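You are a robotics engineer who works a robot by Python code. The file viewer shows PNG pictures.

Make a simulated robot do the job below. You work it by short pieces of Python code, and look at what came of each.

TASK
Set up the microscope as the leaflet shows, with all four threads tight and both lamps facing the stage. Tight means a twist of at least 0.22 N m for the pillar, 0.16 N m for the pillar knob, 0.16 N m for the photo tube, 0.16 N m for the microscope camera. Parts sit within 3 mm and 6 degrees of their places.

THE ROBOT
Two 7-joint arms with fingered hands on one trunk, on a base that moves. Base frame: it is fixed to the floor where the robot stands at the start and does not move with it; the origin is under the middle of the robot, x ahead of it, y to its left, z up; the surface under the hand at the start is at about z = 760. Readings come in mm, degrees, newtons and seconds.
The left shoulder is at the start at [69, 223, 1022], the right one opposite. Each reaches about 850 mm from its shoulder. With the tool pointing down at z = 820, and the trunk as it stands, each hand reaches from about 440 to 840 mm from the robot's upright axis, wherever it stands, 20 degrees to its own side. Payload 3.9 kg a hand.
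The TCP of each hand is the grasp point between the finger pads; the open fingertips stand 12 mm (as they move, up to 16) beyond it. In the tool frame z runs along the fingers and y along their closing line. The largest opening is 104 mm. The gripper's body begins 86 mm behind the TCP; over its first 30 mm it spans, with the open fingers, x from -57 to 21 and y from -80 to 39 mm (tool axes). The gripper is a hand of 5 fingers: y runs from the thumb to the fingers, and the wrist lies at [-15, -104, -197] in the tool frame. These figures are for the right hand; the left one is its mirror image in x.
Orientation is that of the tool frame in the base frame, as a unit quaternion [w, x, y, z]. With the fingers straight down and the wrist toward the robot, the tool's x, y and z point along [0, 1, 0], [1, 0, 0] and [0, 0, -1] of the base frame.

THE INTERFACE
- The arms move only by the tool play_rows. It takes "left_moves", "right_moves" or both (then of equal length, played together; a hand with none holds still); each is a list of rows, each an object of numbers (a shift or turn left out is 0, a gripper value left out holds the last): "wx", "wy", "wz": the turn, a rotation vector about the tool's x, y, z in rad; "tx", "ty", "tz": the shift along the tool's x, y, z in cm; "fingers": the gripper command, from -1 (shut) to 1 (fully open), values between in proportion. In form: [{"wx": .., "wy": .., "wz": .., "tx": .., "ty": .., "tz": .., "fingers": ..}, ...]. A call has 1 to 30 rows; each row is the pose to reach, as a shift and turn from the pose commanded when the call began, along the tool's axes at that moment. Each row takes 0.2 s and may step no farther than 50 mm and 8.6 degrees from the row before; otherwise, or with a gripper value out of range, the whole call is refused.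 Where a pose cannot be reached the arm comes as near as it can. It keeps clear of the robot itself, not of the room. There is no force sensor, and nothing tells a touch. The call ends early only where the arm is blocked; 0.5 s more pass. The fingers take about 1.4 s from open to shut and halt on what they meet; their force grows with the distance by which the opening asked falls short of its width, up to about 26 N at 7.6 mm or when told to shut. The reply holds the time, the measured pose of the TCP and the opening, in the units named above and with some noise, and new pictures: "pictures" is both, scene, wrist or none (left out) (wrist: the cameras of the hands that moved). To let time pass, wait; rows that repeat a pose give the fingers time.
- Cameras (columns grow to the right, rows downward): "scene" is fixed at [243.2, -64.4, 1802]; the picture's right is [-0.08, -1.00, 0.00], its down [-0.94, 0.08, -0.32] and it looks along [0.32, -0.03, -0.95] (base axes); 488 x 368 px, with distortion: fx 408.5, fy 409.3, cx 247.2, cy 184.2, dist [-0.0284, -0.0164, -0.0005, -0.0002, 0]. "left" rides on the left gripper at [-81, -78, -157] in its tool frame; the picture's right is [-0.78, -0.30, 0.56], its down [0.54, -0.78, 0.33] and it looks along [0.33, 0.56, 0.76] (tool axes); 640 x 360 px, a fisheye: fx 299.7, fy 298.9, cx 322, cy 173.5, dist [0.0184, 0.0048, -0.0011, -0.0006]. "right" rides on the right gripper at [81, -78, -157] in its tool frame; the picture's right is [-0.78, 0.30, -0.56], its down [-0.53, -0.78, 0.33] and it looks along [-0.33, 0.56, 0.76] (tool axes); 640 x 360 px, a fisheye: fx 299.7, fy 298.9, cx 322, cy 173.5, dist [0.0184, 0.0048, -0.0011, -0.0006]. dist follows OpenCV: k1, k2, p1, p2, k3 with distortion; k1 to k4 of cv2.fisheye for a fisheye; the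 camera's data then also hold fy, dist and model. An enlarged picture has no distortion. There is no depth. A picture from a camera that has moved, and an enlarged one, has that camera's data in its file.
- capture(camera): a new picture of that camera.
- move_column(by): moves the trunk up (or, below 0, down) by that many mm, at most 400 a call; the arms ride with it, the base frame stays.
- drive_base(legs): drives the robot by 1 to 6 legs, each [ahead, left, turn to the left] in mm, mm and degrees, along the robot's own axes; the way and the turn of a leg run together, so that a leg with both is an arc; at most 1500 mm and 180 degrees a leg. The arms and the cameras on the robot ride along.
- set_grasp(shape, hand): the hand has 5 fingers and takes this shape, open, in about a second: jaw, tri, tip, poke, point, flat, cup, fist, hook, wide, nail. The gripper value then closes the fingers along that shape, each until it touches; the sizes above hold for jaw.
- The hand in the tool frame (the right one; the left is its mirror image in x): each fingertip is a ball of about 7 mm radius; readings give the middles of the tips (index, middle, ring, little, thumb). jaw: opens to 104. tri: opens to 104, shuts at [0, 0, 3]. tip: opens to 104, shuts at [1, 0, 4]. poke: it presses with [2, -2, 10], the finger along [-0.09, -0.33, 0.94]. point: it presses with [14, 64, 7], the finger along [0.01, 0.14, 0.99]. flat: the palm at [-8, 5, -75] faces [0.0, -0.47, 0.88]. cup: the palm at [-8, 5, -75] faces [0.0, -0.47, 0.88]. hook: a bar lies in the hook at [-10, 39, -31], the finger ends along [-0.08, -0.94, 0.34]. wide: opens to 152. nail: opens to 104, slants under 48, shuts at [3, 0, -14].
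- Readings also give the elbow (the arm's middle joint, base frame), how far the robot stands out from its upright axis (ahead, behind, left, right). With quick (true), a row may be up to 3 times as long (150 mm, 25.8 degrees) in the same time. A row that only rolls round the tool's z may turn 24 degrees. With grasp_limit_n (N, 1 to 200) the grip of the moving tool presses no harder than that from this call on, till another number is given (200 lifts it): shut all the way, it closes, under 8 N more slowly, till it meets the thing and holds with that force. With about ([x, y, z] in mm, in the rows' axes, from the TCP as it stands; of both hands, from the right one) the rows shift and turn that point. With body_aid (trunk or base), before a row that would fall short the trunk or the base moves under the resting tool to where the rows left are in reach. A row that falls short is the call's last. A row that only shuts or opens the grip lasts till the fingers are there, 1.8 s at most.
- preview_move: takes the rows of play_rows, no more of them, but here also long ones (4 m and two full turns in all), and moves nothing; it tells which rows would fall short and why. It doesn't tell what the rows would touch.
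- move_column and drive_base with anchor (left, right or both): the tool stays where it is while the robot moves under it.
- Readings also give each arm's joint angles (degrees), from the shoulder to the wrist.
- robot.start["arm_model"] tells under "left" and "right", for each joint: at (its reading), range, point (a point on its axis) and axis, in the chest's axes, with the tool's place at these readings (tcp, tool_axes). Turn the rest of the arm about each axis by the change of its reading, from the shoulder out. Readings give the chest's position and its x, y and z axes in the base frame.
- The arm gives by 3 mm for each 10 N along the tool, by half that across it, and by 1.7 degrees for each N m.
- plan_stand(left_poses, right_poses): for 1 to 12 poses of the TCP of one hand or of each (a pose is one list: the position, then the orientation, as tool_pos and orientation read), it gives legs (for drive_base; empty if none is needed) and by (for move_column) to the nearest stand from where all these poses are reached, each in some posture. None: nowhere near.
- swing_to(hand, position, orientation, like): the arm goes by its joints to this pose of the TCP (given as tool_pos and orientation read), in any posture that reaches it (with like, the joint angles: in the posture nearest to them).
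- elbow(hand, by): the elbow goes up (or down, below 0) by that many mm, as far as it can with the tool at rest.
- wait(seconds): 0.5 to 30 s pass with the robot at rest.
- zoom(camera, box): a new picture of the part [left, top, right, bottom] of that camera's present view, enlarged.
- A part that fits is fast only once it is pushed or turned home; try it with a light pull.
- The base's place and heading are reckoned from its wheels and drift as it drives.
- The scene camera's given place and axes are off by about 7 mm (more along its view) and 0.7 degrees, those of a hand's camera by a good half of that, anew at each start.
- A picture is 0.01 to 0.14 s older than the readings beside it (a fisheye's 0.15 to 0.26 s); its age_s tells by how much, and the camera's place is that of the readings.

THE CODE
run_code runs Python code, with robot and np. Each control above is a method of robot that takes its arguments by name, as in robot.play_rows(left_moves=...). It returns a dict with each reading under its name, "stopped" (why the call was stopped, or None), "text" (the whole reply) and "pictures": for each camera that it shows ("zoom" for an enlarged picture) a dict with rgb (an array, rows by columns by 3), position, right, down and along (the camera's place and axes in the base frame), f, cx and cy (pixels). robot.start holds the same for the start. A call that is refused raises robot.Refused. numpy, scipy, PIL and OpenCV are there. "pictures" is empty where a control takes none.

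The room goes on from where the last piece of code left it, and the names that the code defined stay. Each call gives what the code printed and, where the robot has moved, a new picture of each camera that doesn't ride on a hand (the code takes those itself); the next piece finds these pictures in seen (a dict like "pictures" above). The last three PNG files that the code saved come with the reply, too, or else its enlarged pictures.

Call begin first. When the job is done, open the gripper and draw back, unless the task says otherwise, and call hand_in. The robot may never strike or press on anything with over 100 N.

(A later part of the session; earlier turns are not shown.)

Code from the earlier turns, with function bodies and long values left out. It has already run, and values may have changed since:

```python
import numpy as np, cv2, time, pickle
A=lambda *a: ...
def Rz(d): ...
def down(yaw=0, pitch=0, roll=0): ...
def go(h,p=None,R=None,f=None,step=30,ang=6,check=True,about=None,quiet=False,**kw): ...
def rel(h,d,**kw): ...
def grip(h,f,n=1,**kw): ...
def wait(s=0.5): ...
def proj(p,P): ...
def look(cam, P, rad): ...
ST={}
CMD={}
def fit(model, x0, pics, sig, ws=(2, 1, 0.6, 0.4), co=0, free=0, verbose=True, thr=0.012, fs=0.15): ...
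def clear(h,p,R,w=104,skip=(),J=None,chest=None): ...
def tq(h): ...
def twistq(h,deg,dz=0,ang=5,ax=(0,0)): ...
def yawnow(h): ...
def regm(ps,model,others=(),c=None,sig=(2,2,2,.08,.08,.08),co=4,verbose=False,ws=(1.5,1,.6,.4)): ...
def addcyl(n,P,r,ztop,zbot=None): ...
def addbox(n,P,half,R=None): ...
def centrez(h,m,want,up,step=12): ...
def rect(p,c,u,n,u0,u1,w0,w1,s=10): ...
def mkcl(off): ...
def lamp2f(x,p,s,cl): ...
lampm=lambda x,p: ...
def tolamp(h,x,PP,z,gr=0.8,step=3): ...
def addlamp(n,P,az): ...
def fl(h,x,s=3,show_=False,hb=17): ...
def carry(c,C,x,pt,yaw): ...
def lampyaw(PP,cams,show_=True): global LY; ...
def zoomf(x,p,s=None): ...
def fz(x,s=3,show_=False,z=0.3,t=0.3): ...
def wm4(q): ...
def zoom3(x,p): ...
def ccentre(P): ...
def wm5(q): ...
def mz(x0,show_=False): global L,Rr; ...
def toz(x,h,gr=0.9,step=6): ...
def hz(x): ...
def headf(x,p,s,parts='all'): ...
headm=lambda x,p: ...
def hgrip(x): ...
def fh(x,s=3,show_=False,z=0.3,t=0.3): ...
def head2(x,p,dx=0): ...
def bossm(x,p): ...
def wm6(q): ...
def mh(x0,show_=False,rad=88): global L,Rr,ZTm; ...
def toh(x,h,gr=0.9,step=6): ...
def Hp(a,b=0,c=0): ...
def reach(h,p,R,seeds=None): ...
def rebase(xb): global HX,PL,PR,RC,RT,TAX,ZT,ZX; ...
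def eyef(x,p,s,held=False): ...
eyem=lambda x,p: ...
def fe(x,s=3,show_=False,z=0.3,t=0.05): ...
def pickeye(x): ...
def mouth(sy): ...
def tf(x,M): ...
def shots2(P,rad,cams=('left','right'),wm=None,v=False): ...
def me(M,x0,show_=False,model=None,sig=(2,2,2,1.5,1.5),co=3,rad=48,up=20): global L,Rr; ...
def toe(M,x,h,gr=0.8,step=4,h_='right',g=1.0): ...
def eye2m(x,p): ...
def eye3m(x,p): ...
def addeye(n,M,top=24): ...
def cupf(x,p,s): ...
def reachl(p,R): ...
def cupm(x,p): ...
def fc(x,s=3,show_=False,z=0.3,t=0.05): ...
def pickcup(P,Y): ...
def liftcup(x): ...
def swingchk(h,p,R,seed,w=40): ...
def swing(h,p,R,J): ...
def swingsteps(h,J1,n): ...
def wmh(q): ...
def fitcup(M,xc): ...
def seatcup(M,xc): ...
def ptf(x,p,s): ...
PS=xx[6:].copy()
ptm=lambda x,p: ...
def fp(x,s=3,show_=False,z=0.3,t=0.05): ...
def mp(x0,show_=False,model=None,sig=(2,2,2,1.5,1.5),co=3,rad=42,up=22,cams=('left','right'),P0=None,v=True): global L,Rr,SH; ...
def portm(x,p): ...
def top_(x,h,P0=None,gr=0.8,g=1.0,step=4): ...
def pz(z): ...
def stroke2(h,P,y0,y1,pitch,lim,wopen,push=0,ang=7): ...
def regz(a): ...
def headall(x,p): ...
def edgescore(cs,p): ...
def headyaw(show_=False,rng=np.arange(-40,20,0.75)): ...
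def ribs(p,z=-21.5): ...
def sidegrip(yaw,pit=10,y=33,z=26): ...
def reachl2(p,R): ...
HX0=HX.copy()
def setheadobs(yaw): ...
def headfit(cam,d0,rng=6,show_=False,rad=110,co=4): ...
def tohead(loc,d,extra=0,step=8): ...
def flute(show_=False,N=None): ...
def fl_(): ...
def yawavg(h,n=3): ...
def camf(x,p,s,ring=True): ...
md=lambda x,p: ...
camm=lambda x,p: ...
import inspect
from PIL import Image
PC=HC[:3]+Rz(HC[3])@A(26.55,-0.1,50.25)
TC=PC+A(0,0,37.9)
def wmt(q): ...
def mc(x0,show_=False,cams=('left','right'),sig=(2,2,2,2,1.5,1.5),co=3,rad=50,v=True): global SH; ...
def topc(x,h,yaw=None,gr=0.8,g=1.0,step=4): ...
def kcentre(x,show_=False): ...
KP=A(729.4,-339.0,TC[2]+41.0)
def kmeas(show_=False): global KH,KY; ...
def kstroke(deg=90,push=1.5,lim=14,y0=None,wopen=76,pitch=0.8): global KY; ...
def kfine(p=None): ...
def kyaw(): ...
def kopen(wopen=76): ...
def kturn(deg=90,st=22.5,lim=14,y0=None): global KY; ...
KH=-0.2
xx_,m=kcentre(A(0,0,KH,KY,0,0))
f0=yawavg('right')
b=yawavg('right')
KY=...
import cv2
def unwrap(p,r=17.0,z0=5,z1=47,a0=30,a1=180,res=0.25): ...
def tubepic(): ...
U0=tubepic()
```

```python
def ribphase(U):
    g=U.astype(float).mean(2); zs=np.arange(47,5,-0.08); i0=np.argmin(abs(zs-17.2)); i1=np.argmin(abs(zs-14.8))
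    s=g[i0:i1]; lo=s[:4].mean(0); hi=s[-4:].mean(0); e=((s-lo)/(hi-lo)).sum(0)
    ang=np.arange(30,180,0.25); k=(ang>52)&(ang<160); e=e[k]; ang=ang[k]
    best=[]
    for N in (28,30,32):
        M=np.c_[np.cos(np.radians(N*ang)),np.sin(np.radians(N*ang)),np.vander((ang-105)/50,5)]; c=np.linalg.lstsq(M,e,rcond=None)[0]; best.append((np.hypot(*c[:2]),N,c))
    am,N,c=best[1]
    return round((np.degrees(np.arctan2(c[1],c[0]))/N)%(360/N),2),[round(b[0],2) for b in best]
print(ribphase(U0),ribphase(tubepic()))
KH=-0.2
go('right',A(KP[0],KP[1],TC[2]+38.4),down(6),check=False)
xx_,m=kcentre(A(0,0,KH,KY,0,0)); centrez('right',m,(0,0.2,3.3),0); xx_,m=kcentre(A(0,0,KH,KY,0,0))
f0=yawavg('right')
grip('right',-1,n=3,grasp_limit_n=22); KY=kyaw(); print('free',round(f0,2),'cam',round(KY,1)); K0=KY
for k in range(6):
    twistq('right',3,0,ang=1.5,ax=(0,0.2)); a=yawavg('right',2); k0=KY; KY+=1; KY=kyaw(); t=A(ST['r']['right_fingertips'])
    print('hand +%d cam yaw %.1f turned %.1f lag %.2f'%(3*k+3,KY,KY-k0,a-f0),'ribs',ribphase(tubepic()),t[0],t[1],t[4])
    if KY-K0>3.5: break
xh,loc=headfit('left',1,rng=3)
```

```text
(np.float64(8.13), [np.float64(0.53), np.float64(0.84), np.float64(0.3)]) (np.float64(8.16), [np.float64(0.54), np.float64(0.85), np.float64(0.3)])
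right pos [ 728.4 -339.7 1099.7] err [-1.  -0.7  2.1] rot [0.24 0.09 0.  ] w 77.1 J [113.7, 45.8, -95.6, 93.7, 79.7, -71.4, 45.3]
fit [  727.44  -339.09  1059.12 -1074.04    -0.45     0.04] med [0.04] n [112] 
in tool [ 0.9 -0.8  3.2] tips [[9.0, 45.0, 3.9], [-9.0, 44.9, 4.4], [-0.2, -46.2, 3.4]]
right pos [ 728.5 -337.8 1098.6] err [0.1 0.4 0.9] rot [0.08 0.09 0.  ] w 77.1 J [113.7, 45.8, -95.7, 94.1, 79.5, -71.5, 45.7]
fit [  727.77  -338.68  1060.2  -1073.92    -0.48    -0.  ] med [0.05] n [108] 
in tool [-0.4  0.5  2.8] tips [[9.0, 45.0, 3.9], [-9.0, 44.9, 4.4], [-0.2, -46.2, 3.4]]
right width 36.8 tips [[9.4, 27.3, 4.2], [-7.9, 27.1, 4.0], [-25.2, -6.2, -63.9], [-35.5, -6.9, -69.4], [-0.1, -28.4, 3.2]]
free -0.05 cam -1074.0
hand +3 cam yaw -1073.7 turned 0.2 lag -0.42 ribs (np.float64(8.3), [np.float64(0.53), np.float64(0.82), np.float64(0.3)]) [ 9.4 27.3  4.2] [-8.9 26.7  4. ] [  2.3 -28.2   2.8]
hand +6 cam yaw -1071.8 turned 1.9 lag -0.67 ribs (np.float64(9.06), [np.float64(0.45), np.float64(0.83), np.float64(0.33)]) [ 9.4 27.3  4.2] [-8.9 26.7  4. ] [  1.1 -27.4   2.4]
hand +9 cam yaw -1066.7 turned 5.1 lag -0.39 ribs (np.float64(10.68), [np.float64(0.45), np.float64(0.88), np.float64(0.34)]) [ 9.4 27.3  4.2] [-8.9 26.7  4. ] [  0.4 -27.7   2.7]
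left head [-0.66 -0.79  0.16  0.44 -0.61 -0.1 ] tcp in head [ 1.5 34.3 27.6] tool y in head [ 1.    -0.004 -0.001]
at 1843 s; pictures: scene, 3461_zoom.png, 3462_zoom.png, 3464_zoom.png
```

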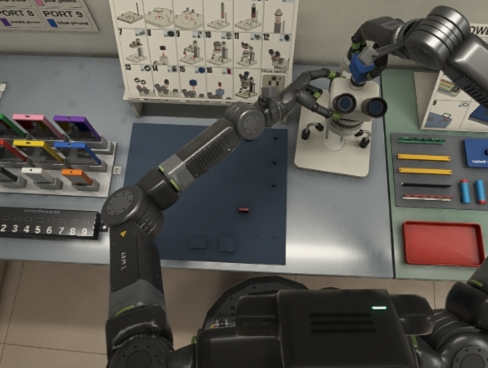

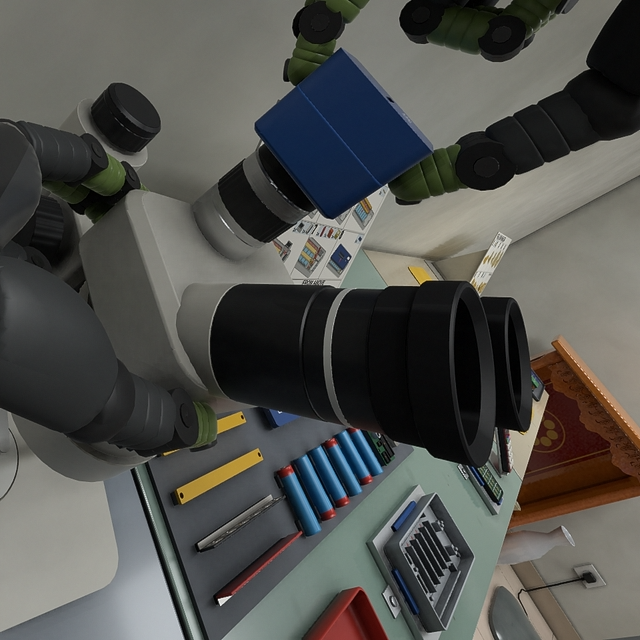

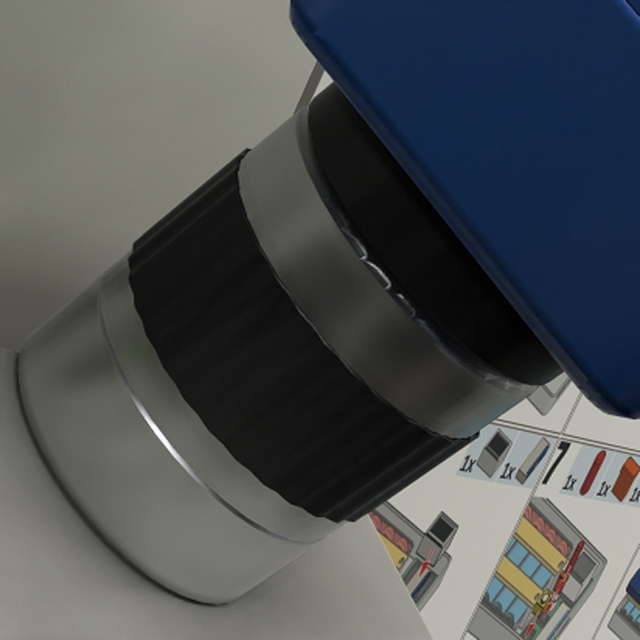

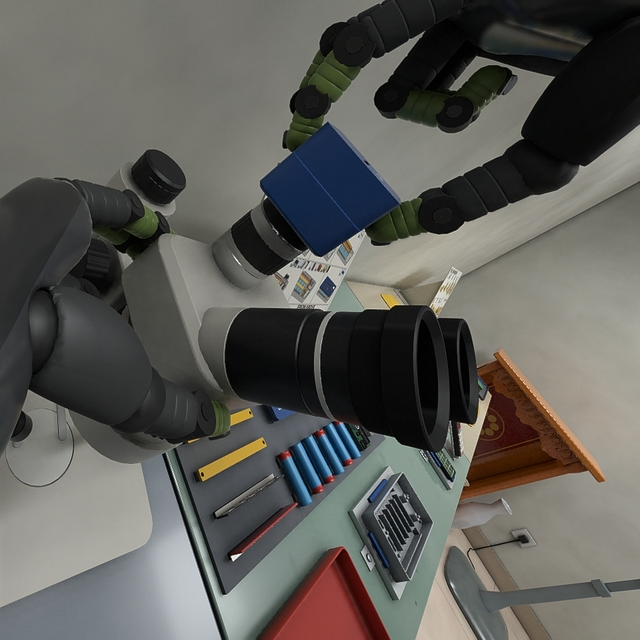

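```python
for k in range(4):
    twistq('right',-4,0,ang=2,ax=(0,0.2)); a=yawavg('right',2); k0=KY; KY-=2; KY=kyaw()
    print('cam yaw %.1f turned %.1f lag %.2f'%(KY,KY-k0,a-f0),'ribs',ribphase(tubepic())[0])
kopen(); print('free lag',round(yawavg('right'),2),'ribs',ribphase(tubepic())[0],kmeas(),kfine())
addbox_sig=inspect.signature(addbox); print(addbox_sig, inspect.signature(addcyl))
def tubegrip(phi,pit,z=23):
    Rh=Rz(HX0[3]-phi); zt=A(0,-np.cos(np.radians(pit)),-np.sin(np.radians(pit))); yt=A(1,0,0); R=Rh@np.c_[np.cross(yt,zt),yt,zt]
    return PC+A(0,0,z)-R@A(0,0,3.5),R
for phi in (0,10,20,30):
    for pit in (0,6,12):
        p,R=tubegrip(phi,pit); print(phi,pit,[clear('left',p,R,w,('port',))[:2] for w in (34,46)],reach('left',p,R,[A(ST['r']['left_joint angles'])]))
```

```text
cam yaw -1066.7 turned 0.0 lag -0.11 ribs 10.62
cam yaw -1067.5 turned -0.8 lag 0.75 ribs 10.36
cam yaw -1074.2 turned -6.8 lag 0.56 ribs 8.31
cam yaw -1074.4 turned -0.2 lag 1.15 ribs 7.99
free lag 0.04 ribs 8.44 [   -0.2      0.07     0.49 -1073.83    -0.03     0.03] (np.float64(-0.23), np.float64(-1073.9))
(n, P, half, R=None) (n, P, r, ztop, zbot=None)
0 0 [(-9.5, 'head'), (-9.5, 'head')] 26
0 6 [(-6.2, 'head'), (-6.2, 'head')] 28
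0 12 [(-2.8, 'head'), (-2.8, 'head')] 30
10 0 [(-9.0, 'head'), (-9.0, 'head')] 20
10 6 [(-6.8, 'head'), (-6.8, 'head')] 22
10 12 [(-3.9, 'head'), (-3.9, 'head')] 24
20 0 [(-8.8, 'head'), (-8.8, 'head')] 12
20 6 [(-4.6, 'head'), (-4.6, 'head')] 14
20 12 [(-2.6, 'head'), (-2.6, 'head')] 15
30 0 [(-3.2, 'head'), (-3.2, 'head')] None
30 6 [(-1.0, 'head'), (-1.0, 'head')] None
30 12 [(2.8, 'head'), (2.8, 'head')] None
at 1856 s; pictures: scene, 3511_zoom.png, 3513_zoom.png, 3514_zoom.png
```

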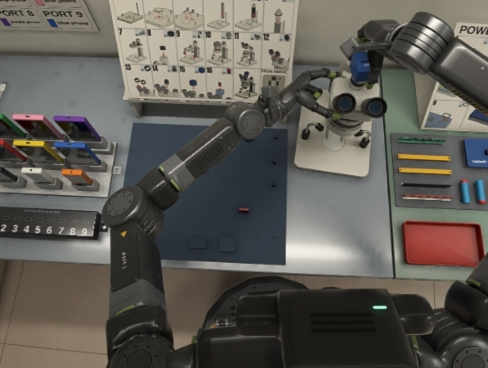

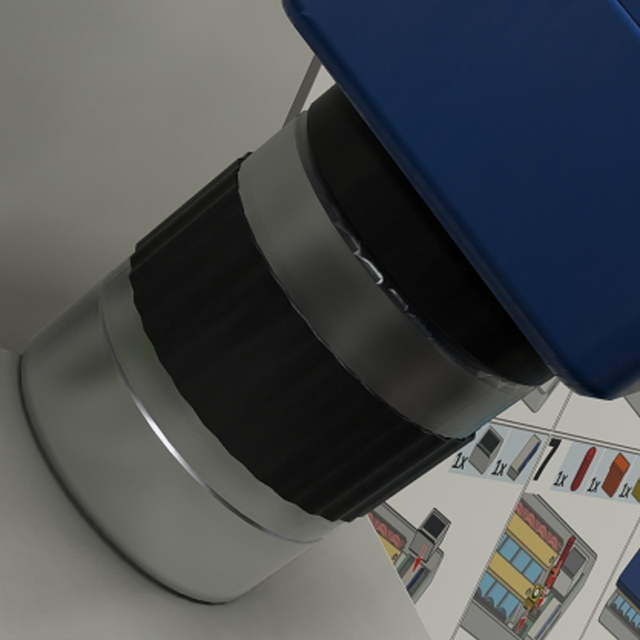

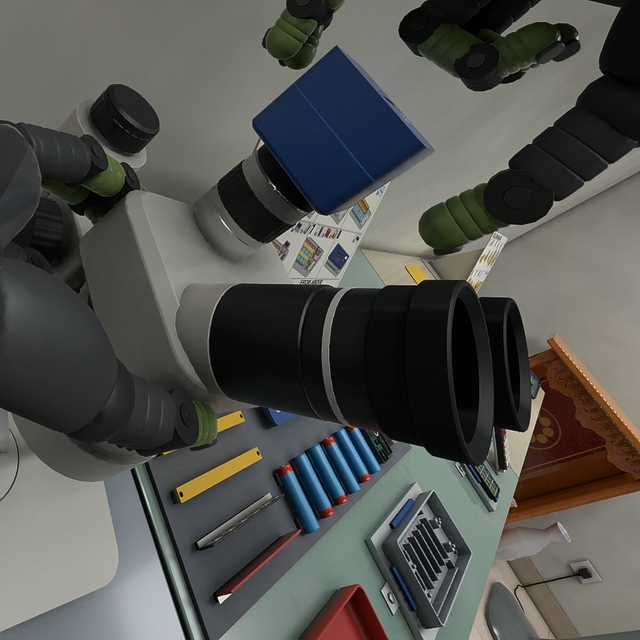

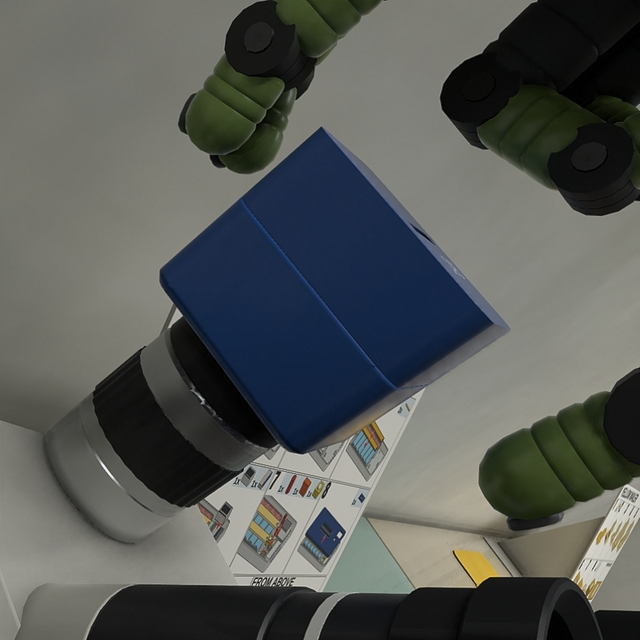

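```python
KH=-0.2
go('right',A(KP[0],KP[1],TC[2]+38.4),down(6),check=False)
xx_,m=kcentre(A(0,0,KH,KY,0,0)); centrez('right',m,(0,0.2,3.3),0); xx_,m=kcentre(A(0,0,KH,KY,0,0))
f0=yawavg('right')
grip('right',-1,n=3,grasp_limit_n=22); KY=kyaw(); K0=KY
for d in (13,10,10):
    twistq('right',d,0,ang=2.6,ax=(0,0.2)); a=yawnow('right').mean(); k0=KY; KY+=d-(3 if d==13 else 0); KY=kyaw()
    print('cam yaw %.1f turned %.1f lag %.2f'%(KY,KY-k0,a-f0),'ribs',ribphase(tubepic())[0])
```

```text
right pos [ 727.5 -339.3 1098.1] err [-1.9 -0.3  0.5] rot [-0.17  0.15  0.  ] w 76.7 J [113.6, 46.0, -95.7, 94.0, 79.4, -71.4, 45.4]
fit [  727.99  -338.42  1060.   -1073.92    -0.56     0.03] med [0.05] n [112] 
in tool [1.7 0.3 1.8] tips [[8.1, 44.7, 3.8], [-8.2, 46.1, 4.0], [0.0, -45.9, 3.0]]
right pos [ 727.1 -336.7 1098.9] err [-2.2  0.6 -0.2] rot [-0.17  0.15  0.  ] w 76.7 J [113.7, 45.6, -95.6, 93.9, 79.5, -71.7, 45.5]
fit [  728.82  -338.24  1059.33 -1073.92    -0.5      0.  ] med [0.04] n [109] 
in tool [-0.4  0.1  3.5] tips [[8.1, 44.7, 3.8], [-8.2, 46.1, 4.0], [0.0, -45.9, 3.0]]
right width 36.7 tips [[8.8, 26.4, 3.7], [-7.0, 26.5, 3.8], [-25.2, -6.3, -60.7], [-36.5, -7.1, -66.9], [0.4, -28.9, 3.6]]
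cam yaw -1069.6 turned 4.4 lag -0.68 ribs 10.65
cam yaw -1052.5 turned 17.1 lag -0.18 ribs 0.17
cam yaw -1035.9 turned 16.6 lag 0.01 ribs 0.03
at 1869 s; pictures: scene, 3545_zoom.png, 3547_zoom.png, 3548_zoom.png
```

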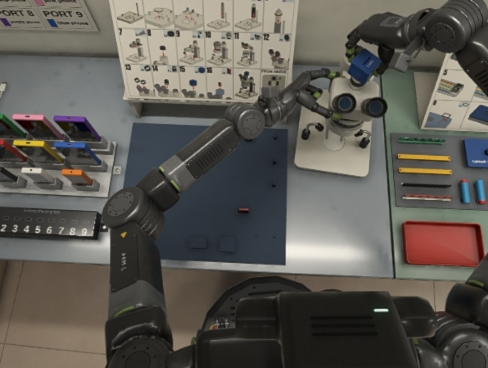

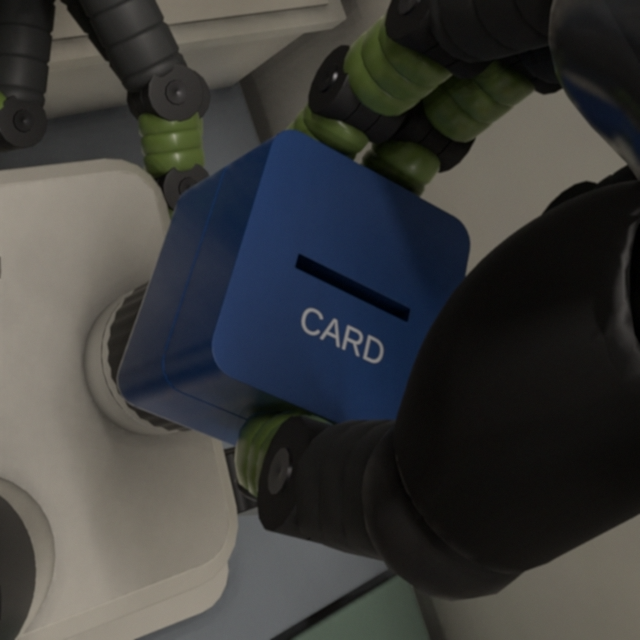

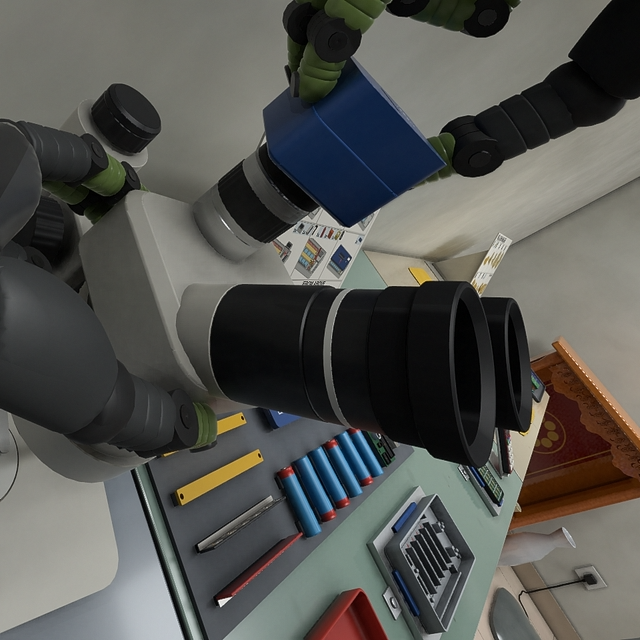

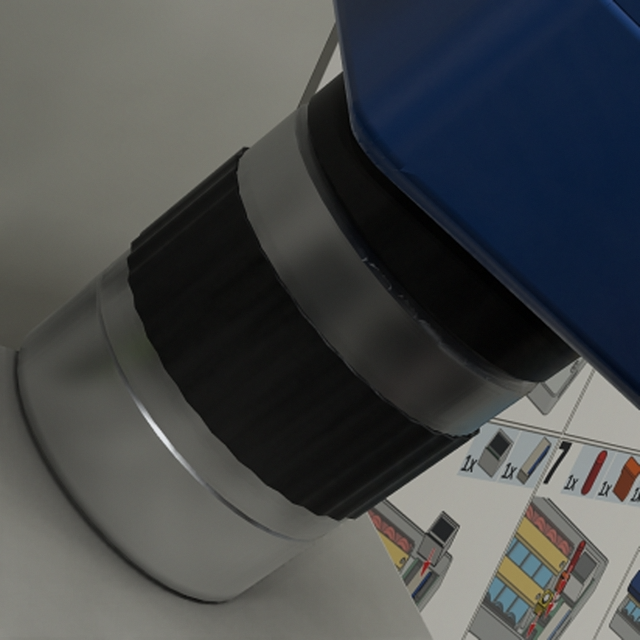

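```python
for d in (4,5):
    twistq('right',d,0,ang=2.6,ax=(0,0.2)); a=yawnow('right').mean(); k0=KY; KY+=d; KY=kyaw()
    print('cam yaw %.1f turned %.1f lag %.2f'%(KY,KY-k0,a-f0),'ribs',ribphase(tubepic())[0])
kopen(); print(kmeas(True),kfine(),ribphase(tubepic())[0])
xh,loc=headfit('left',1,rng=3)
```

```text
cam yaw -1037.3 turned -1.4 lag 0.01 ribs 0.06
cam yaw -1033.4 turned 3.9 lag -0.10 ribs 11.96
fit [ 0.1  -0.22  0.12 -0.03 -0.2  -0.03] med [0.11, 0.1] n [401, 129] 
left [-1.04 -0.72  0.17 -0.09 -0.68 -0.33]
[   -0.29     0.15     0.59 -1031.07    -0.03     0.03] (np.float64(-0.2), np.float64(-1030.5)) 11.99
left head [-0.27 -0.96  0.31  0.53 -0.73  0.08] tcp in head [ 1.5 34.4 27.7] tool y in head [ 1.    -0.006 -0.   ]
at 1874 s; pictures: scene, a.png
```

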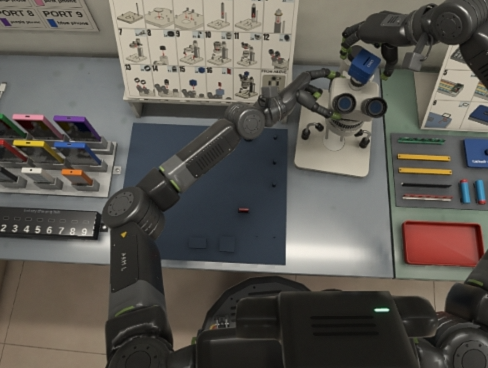

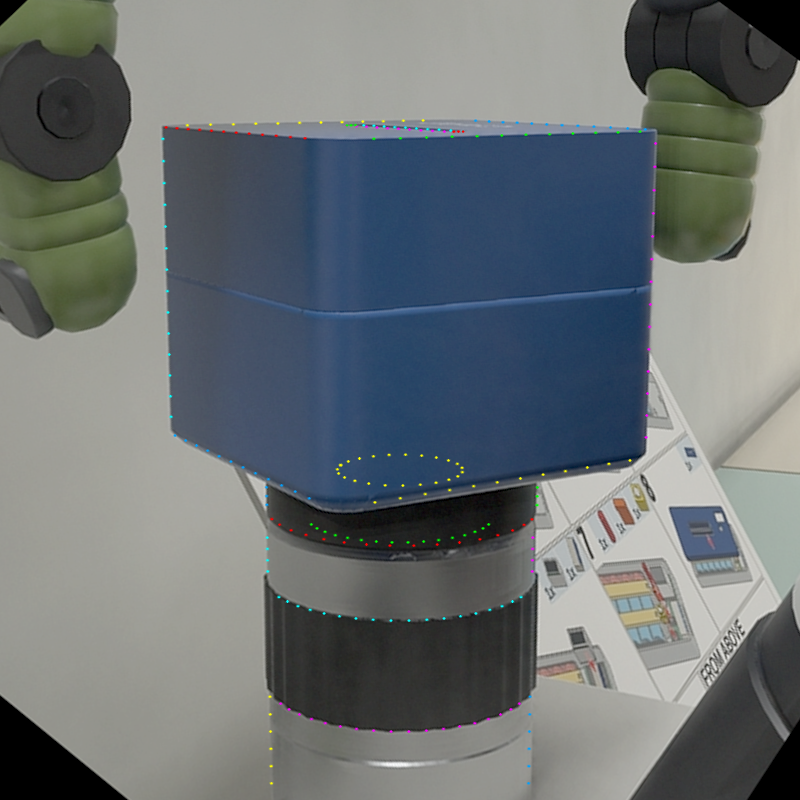

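```python
def kun(deg,y0):
    global KY,KH
    KH=-0.25+(KY+1074)*0.8/360
    P=A(KP[0]-0.2,KP[1]+0.3,TC[2]+KH+38.9)
    go('right',P,down(y0),ang=8.4,check=False,quiet=True)
    grip('right',-1,n=2,grasp_limit_n=12)
    twistq('right',deg,0.8*deg/360,ang=6,ax=(0,0.2)); a=yawnow('right').mean()
    kopen(); k0=KY; KY+=deg; KH+=0.2; x=kmeas(); print('  from',round(y0,1),'lag %.2f'%a,'turned %.1f'%(KY-k0),'yaw %.1f'%KY,'height',kfine()[0])
KY=-1030.7
kun(24,KY%90)
for k in range(6): kun(90,(KY+45)%90-45)
print(ribphase(tubepic())[0])
```

```text
right width 41.0 tips [[9.0, 27.1, 3.2], [-7.4, 26.3, 3.7], [-24.9, -7.0, -61.4], [-36.2, -7.7, -67.6], [-1.1, -29.3, 2.3]]
  from 49.3 lag 0.01 turned 21.8 yaw -1008.9 height -0.2
right width 41.6 tips [[7.0, 26.0, 3.8], [-8.4, 25.9, 4.3], [-23.5, -7.7, -62.2], [-35.7, -8.3, -67.9], [0.0, -29.9, 3.3]]
  from -18.9 lag 0.25 turned 89.7 yaw -919.2 height -0.05
right width 41.3 tips [[7.5, 27.1, 4.1], [-9.4, 27.2, 2.8], [-23.5, -8.3, -62.1], [-36.2, -8.5, -67.9], [-0.1, -29.1, 3.7]]
  from -19.2 lag 0.05 turned 89.4 yaw -829.8 height 0.15
right width 43.8 tips [[9.0, 26.8, 5.0], [-8.8, 28.1, 4.3], [-24.7, -6.6, -56.0], [-35.6, -8.3, -61.5], [0.2, -30.0, 3.0]]
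  from -19.8 lag 0.13 turned 90.2 yaw -739.6 height 0.41
right width 41.0 tips [[7.9, 26.9, 4.9], [-7.9, 27.3, 4.6], [-24.7, -7.1, -59.9], [-35.6, -8.1, -64.5], [0.6, -28.5, 3.3]]
  from -19.6 lag 0.32 turned 89.2 yaw -650.4 height 0.64
right width 39.7 tips [[9.5, 26.9, 3.9], [-9.6, 25.5, 4.0], [-25.0, -6.8, -58.4], [-36.4, -7.0, -65.8], [0.1, -30.0, 2.8]]
  from -20.4 lag 0.27 turned 89.9 yaw -560.5 height 0.84
right width 40.2 tips [[9.0, 26.9, 4.5], [-8.9, 26.7, 3.0], [-25.2, -6.6, -58.9], [-35.7, -7.9, -66.4], [0.0, -29.6, 2.6]]
  from -20.5 lag 0.16 turned 89.5 yaw -471.0 height 1.03
0.06
at 1945 s; pictures: scene, 3627_zoom.png, 3629_zoom.png, 3630_zoom.png
```

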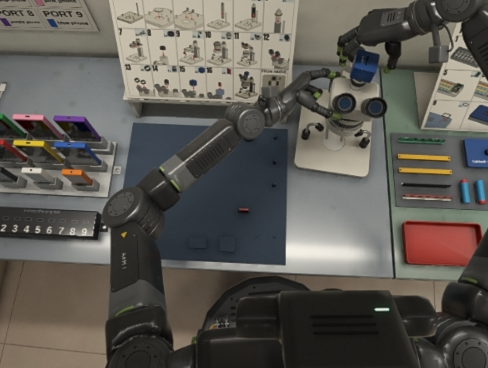

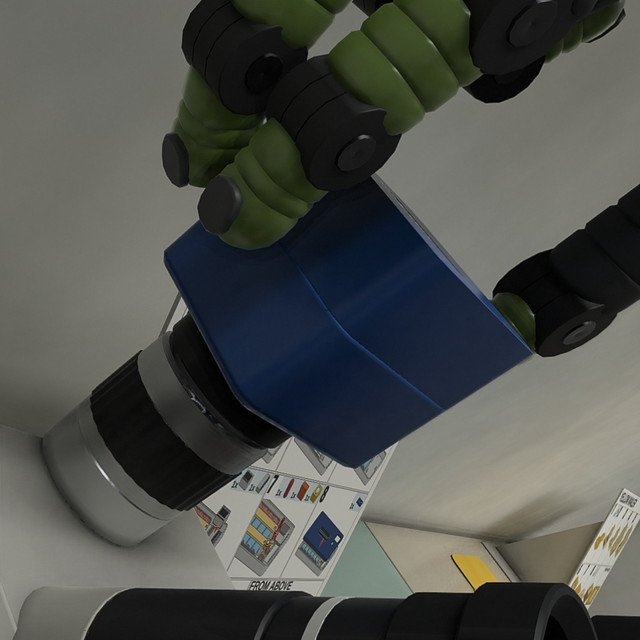

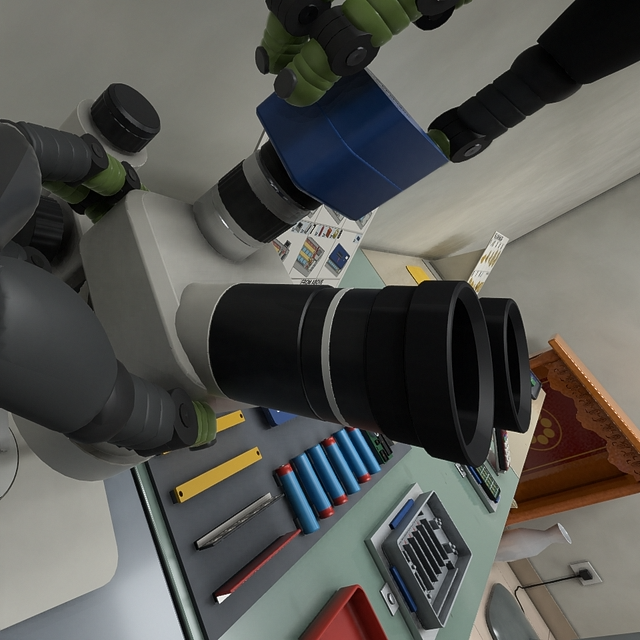

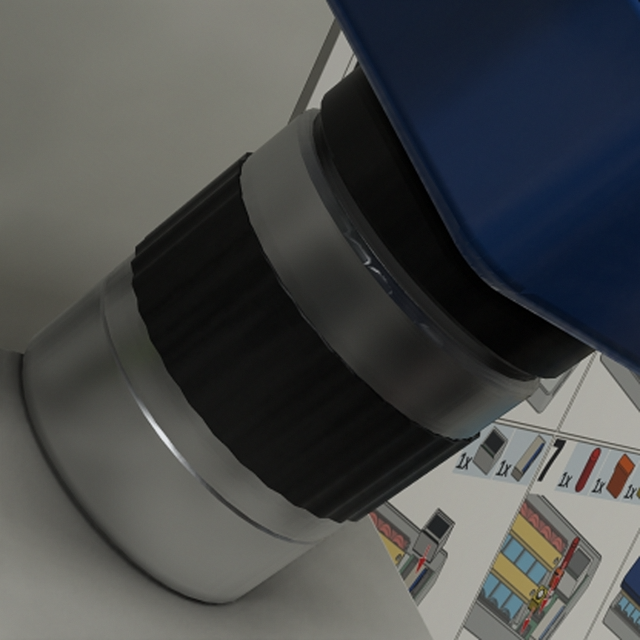

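```python
while KY+90<-5: 
    kun(90,(KY+45)%90-45)
print(KY,ribphase(tubepic())[0]); xh,loc=headfit('left',1,rng=3)
```

```text
right width 39.2 tips [[8.8, 25.7, 3.9], [-8.7, 27.6, 4.6], [-24.9, -7.0, -59.3], [-35.8, -6.7, -65.7], [-0.1, -28.1, 2.8]]
  from -21.0 lag -0.10 turned 89.5 yaw -381.4 height 1.2
right width 39.7 tips [[9.3, 27.2, 4.1], [-9.0, 27.1, 4.4], [-25.1, -7.1, -59.9], [-36.0, -7.5, -66.0], [0.2, -28.7, 3.4]]
  from -21.4 lag -0.05 turned 89.5 yaw -291.9 height 1.31
right width 39.8 tips [[8.9, 27.0, 3.8], [-7.7, 27.6, 4.1], [-24.0, -6.7, -63.0], [-35.7, -6.8, -67.7], [0.5, -29.1, 3.2]]
  from -21.9 lag 0.14 turned 89.4 yaw -202.5 height 1.49
right width 39.7 tips [[8.8, 27.3, 4.5], [-9.0, 27.9, 4.0], [-24.9, -7.3, -59.4], [-35.5, -8.4, -64.6], [0.1, -28.2, 3.1]]
  from -22.5 lag 0.23 turned 89.5 yaw -113.1 height 1.72
right width 40.1 tips [[7.8, 27.1, 3.8], [-8.5, 26.5, 4.3], [-24.4, -6.6, -59.5], [-35.3, -7.7, -65.5], [-0.1, -29.6, 2.4]]
  from -23.1 lag 0.23 turned 89.5 yaw -23.5 height 1.95
-23.54721988446708 0.01
left head [-0.42 -1.35  0.3   0.02 -0.71  0.08] tcp in head [ 1.3 34.7 27.4] tool y in head [1.    0.001 0.001]
at 2000 s; pictures: scene, 3673_zoom.png, 3674_zoom.png, 3676_zoom.png
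```

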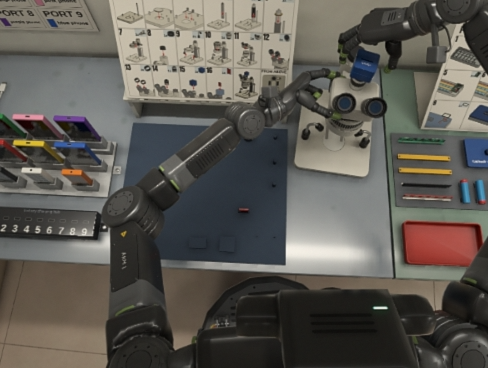

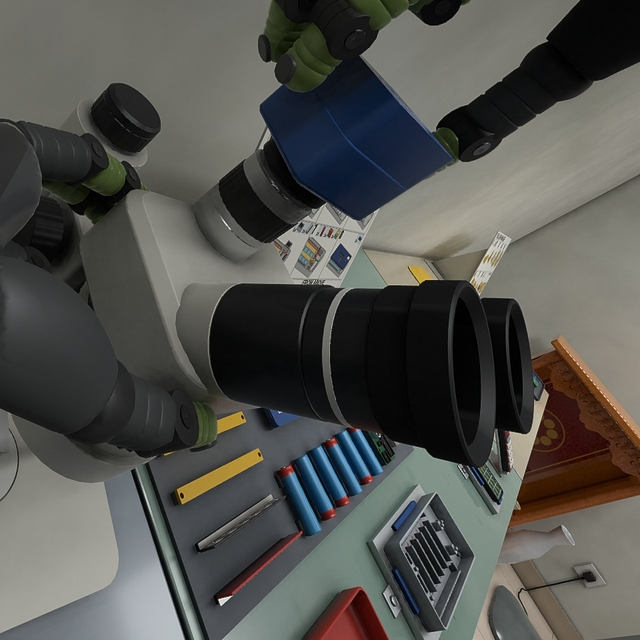

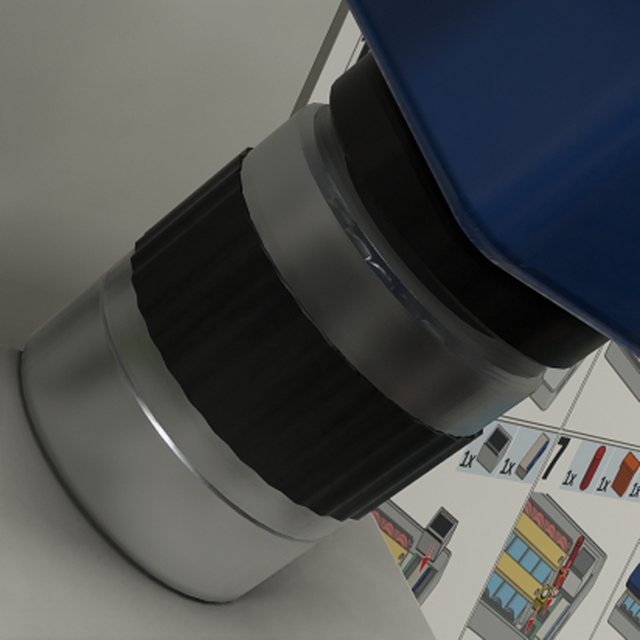

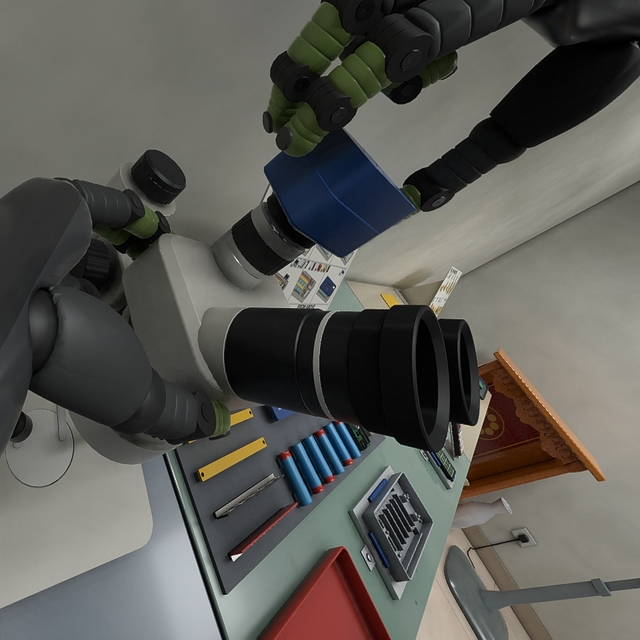

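```python
KH=2.0
go('right',A(KP[0]-0.2,KP[1]+0.3,TC[2]+KH+38.8),down(KY),ang=8.4,check=False)
xx_,m=kcentre(A(0,0,KH,KY,0,0)); centrez('right',m,(0,0.2,3.3),0); xx_,m=kcentre(A(0,0,KH,KY,0,0))
grip('right',-1,n=3,grasp_limit_n=14)
twistq('right',70,0.6,ang=5,ax=(0,0.2)); tq('right'); KY+=70
x=mc(A(0,0,2.6,KY,0,0),False); KY=x[3]
rel('right',A(0,0,2),step=1); x=mc(A(0,0,4,KY,0,0),True)
```

```text
right pos [ 727.6 -338.8 1101.3] err [-1.6 -0.1  1.3] rot [-0.22  0.13 -0.12] w 75.8 J [125.1, 36.5, -111.7, 92.8, 79.1, -79.5, 79.2]
fit [ 727.13 -339.19 1061.14  -23.44   -0.62    0.  ] med [0.03] n [109] 
in tool [ 0.6 -0.2  2.9] tips [[7.8, 45.4, 4.2], [-9.0, 44.5, 3.5], [0.4, -45.9, 3.5]]
right pos [ 727.1 -338.5 1101.5] err [-2.  -0.5  1.1] rot [ 0.03  0.16 -0.12] w 75.8 J [125.1, 36.5, -111.6, 92.9, 79.1, -79.5, 79.2]
fit [ 726.96 -339.2  1061.45  -23.42   -0.65   -0.  ] med [0.03] n [112] 
in tool [0.6 0.1 3.1] tips [[7.8, 45.4, 4.2], [-9.0, 44.5, 3.5], [0.4, -45.9, 3.5]]
right width 39.2 tips [[8.9, 27.1, 3.8], [-7.7, 26.2, 3.6], [-25.1, -7.1, -62.3], [-36.0, -6.4, -68.2], [0.7, -28.9, 3.4]]
   yaw 46.5 lag cam -0.04 read -0.14 tips [ 7.3 26.7  4.3] [-7.7 26.2  3.6] [  0.7 -28.9   3.4]
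fit [-0.51  0.25  2.51 46.81 -0.68 -0.18] med [0.2, 0.05] n [125, 96] 
right pos [ 728.3 -338.8 1103. ] err [-0.8 -0.5  0. ] rot [-0.21  0.09 -0.14] w 39.0 J [111.6, 46.7, -95.8, 81.4, 108.8, -63.8, -11.7]
fit [ 0.06 -0.18  0.1   0.01 -0.19 -0.13] med [0.1, 0.1] n [420, 156] 
left [-1.13 -0.95  0.2  -0.11 -0.72 -0.77]
fit [ 0.01  0.09 -0.67  0.05 -0.06 -0.09] med [0.2, 0.22] n [335, 9] 
right [-2.43  0.09 -0.14  0.06 -0.19 -0.37]
fit [-0.87  0.53  3.17 47.36  0.03 -1.15] med [0.11, 0.12] n [134, 90]
at 2012 s; pictures: scene, a.png
```

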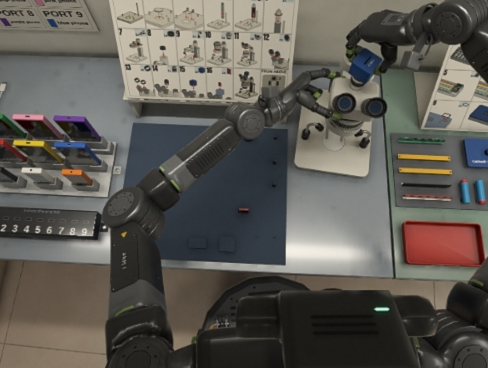

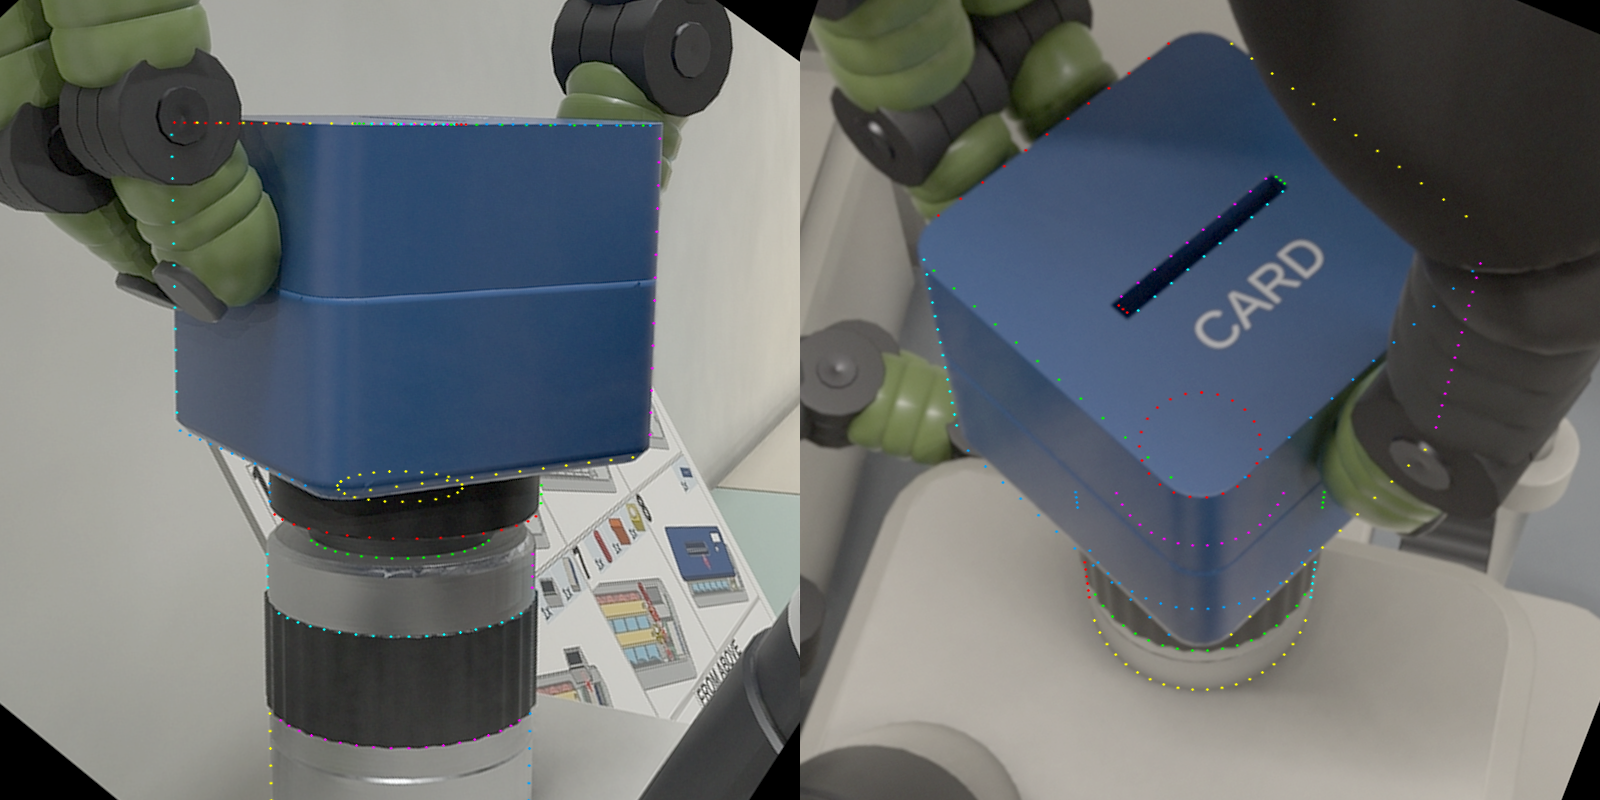

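```python
rel('right',A(0.3,0,2.5),step=1.3); x=mc(A(0,0,5.7,KY,0,0),False)
rel('right',A(0,0,3),step=1.5); x=mc(A(0,0,x[2]+3,KY,0,0),False)
print(kfine() if False else '', ST['r']['right_fingertips'])
if x[2]>7:
    x0=topc(x,9,yaw=-8.5,g=0.7,gr=0.7,step=4); x=mc(x0,True)
```

```text
right pos [ 727.7 -338.4 1104.6] err [-1.7 -0.1 -0.9] rot [-0.11  0.04 -0.14] w 39.0 J [111.8, 46.6, -95.6, 81.2, 108.9, -64.1, -11.7]
fit [-1.33 -0.28  6.71 46.55 -0.3  -0.36] med [0.05, 0.06] n [114, 96] 
right pos [ 728.3 -339.8 1107.5] err [-1.1 -1.5 -1. ] rot [-0.17  0.19 -0.14] w 39.0 J [112.0, 46.5, -95.4, 80.9, 109.0, -64.5, -11.8]
fit [-0.77 -0.76 10.28 46.26 -1.05  0.41] med [0.09, 0.16] n [107, 95] 
 [[7.3, 26.7, 4.3], [-7.7, 26.2, 3.6], [-25.1, -4.4, -65.9], [-37.4, -6.0, -71.6], [0.7, -28.9, 3.4]]
right pos [ 729.7 -338.3 1106.5] err [-0.8  0.1 -0.7] rot [0.15 0.15 0.11] w 39.4 J [122.2, 41.5, -107.8, 93.5, 80.4, -71.8, 62.5]
fit [ 0.1  -0.15  0.16 -0.01 -0.25 -0.14] med [0.1, 0.09] n [411, 155] 
left [-1.19 -0.87  0.29 -0.13 -0.71 -0.77]
fit [ 0.1  -0.11  0.01 -0.01 -0.15 -0.07] med [0.12, 0.13] n [331, 49] 
right [-1.64 -0.39 -0.58 -0.18 -0.44 -0.44]
fit [ 0.22  0.29  9.37 -7.22 -0.15  0.56] med [0.12, 0.06] n [125, 92]
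at 2018 s; pictures: scene, a.png
```

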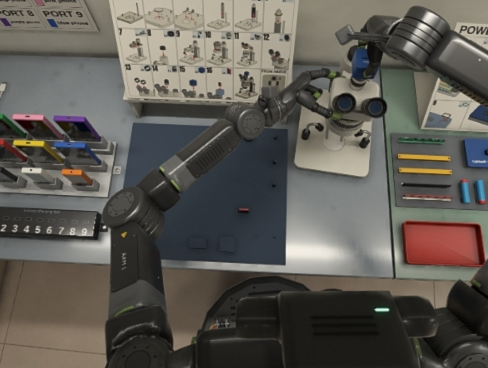

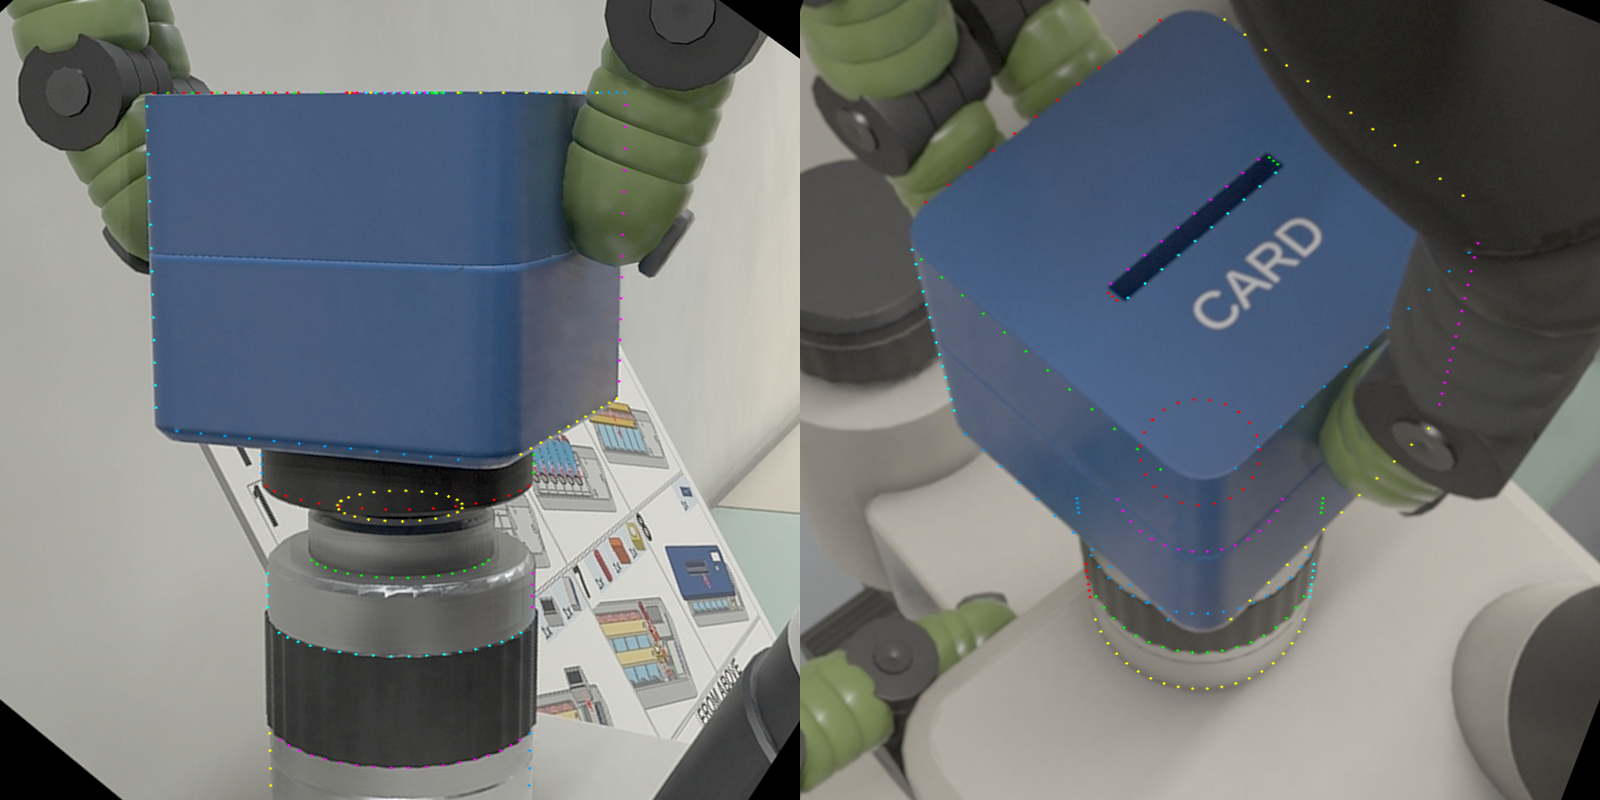

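```python
x0=topc(x,7.0,yaw=-8.5,g=0.7,gr=0.5,step=2); x=mc(x0,False)
x0=topc(x,4.5,yaw=-8.5,g=0.7,gr=0.3,step=1.5); x=mc(x0,False)
rel('right',A(-x[0]*0.5,-x[1]*0.5,-(x[2]-2.6)),step=1); x=mc(A(0,0,2.8,-8.5,0,0),False)
rel('right',A(-x[0]*0.5,-x[1]*0.5,-1.5),step=1); x=mc(A(0,0,2.5,-8.5,0,0),True)
print(CMD['right'][0]-TC)
```

```text
right pos [ 729.5 -339.  1105.6] err [-0.9 -0.2  0.8] rot [-0.04  0.16 -0.07] w 39.4 J [122.1, 41.3, -108.0, 93.7, 80.0, -72.5, 64.4]
fit [-0.03  0.36  6.63 -8.39 -0.02 -0.26] med [0.07, 0.09] n [129, 97] 
right pos [ 729.8 -339.2 1102.5] err [-0.6 -0.2 -0.2] rot [0.03 0.16 0.03] w 39.4 J [121.8, 41.4, -108.0, 93.7, 79.8, -72.3, 64.4]
fit [ 0.05  0.27  3.93 -9.21  0.25 -0.91] med [0.07, 0.09] n [134, 95] 
right pos [ 730.5 -339.7 1101.3] err [ 0.1 -0.6 -0.1] rot [0.03 0.16 0.03] w 39.4 J [122.8, 41.3, -109.5, 94.0, 80.3, -71.4, 64.8]
fit [-0.3   0.8   2.27 -9.05  0.17 -1.35] med [0.15, 0.13] n [136, 88] 
right pos [ 730.7 -339.8 1101.1] err [ 0.2 -0.3  1.2] rot [0.2  0.14 0.19] w 39.4 J [122.7, 41.3, -109.4, 93.9, 80.2, -71.4, 64.7]
fit [ 0.09 -0.15  0.14 -0.   -0.22 -0.13] med [0.1, 0.09] n [421, 152] 
left [-1.07 -0.84  0.28 -0.13 -0.75 -0.77]
fit [ 0.11 -0.11  0.07 -0.02 -0.16 -0.07] med [0.12, 0.12] n [316, 58] 
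right [-1.9  -0.81  0.13 -0.15 -0.38 -0.52]
fit [-0.32  0.79  2.26 -9.15  0.26 -1.35] med [0.16, 0.13] n [135, 88] 
[ 0.28   -1.5421 40.6507]
at 2023 s; pictures: scene, a.png
```

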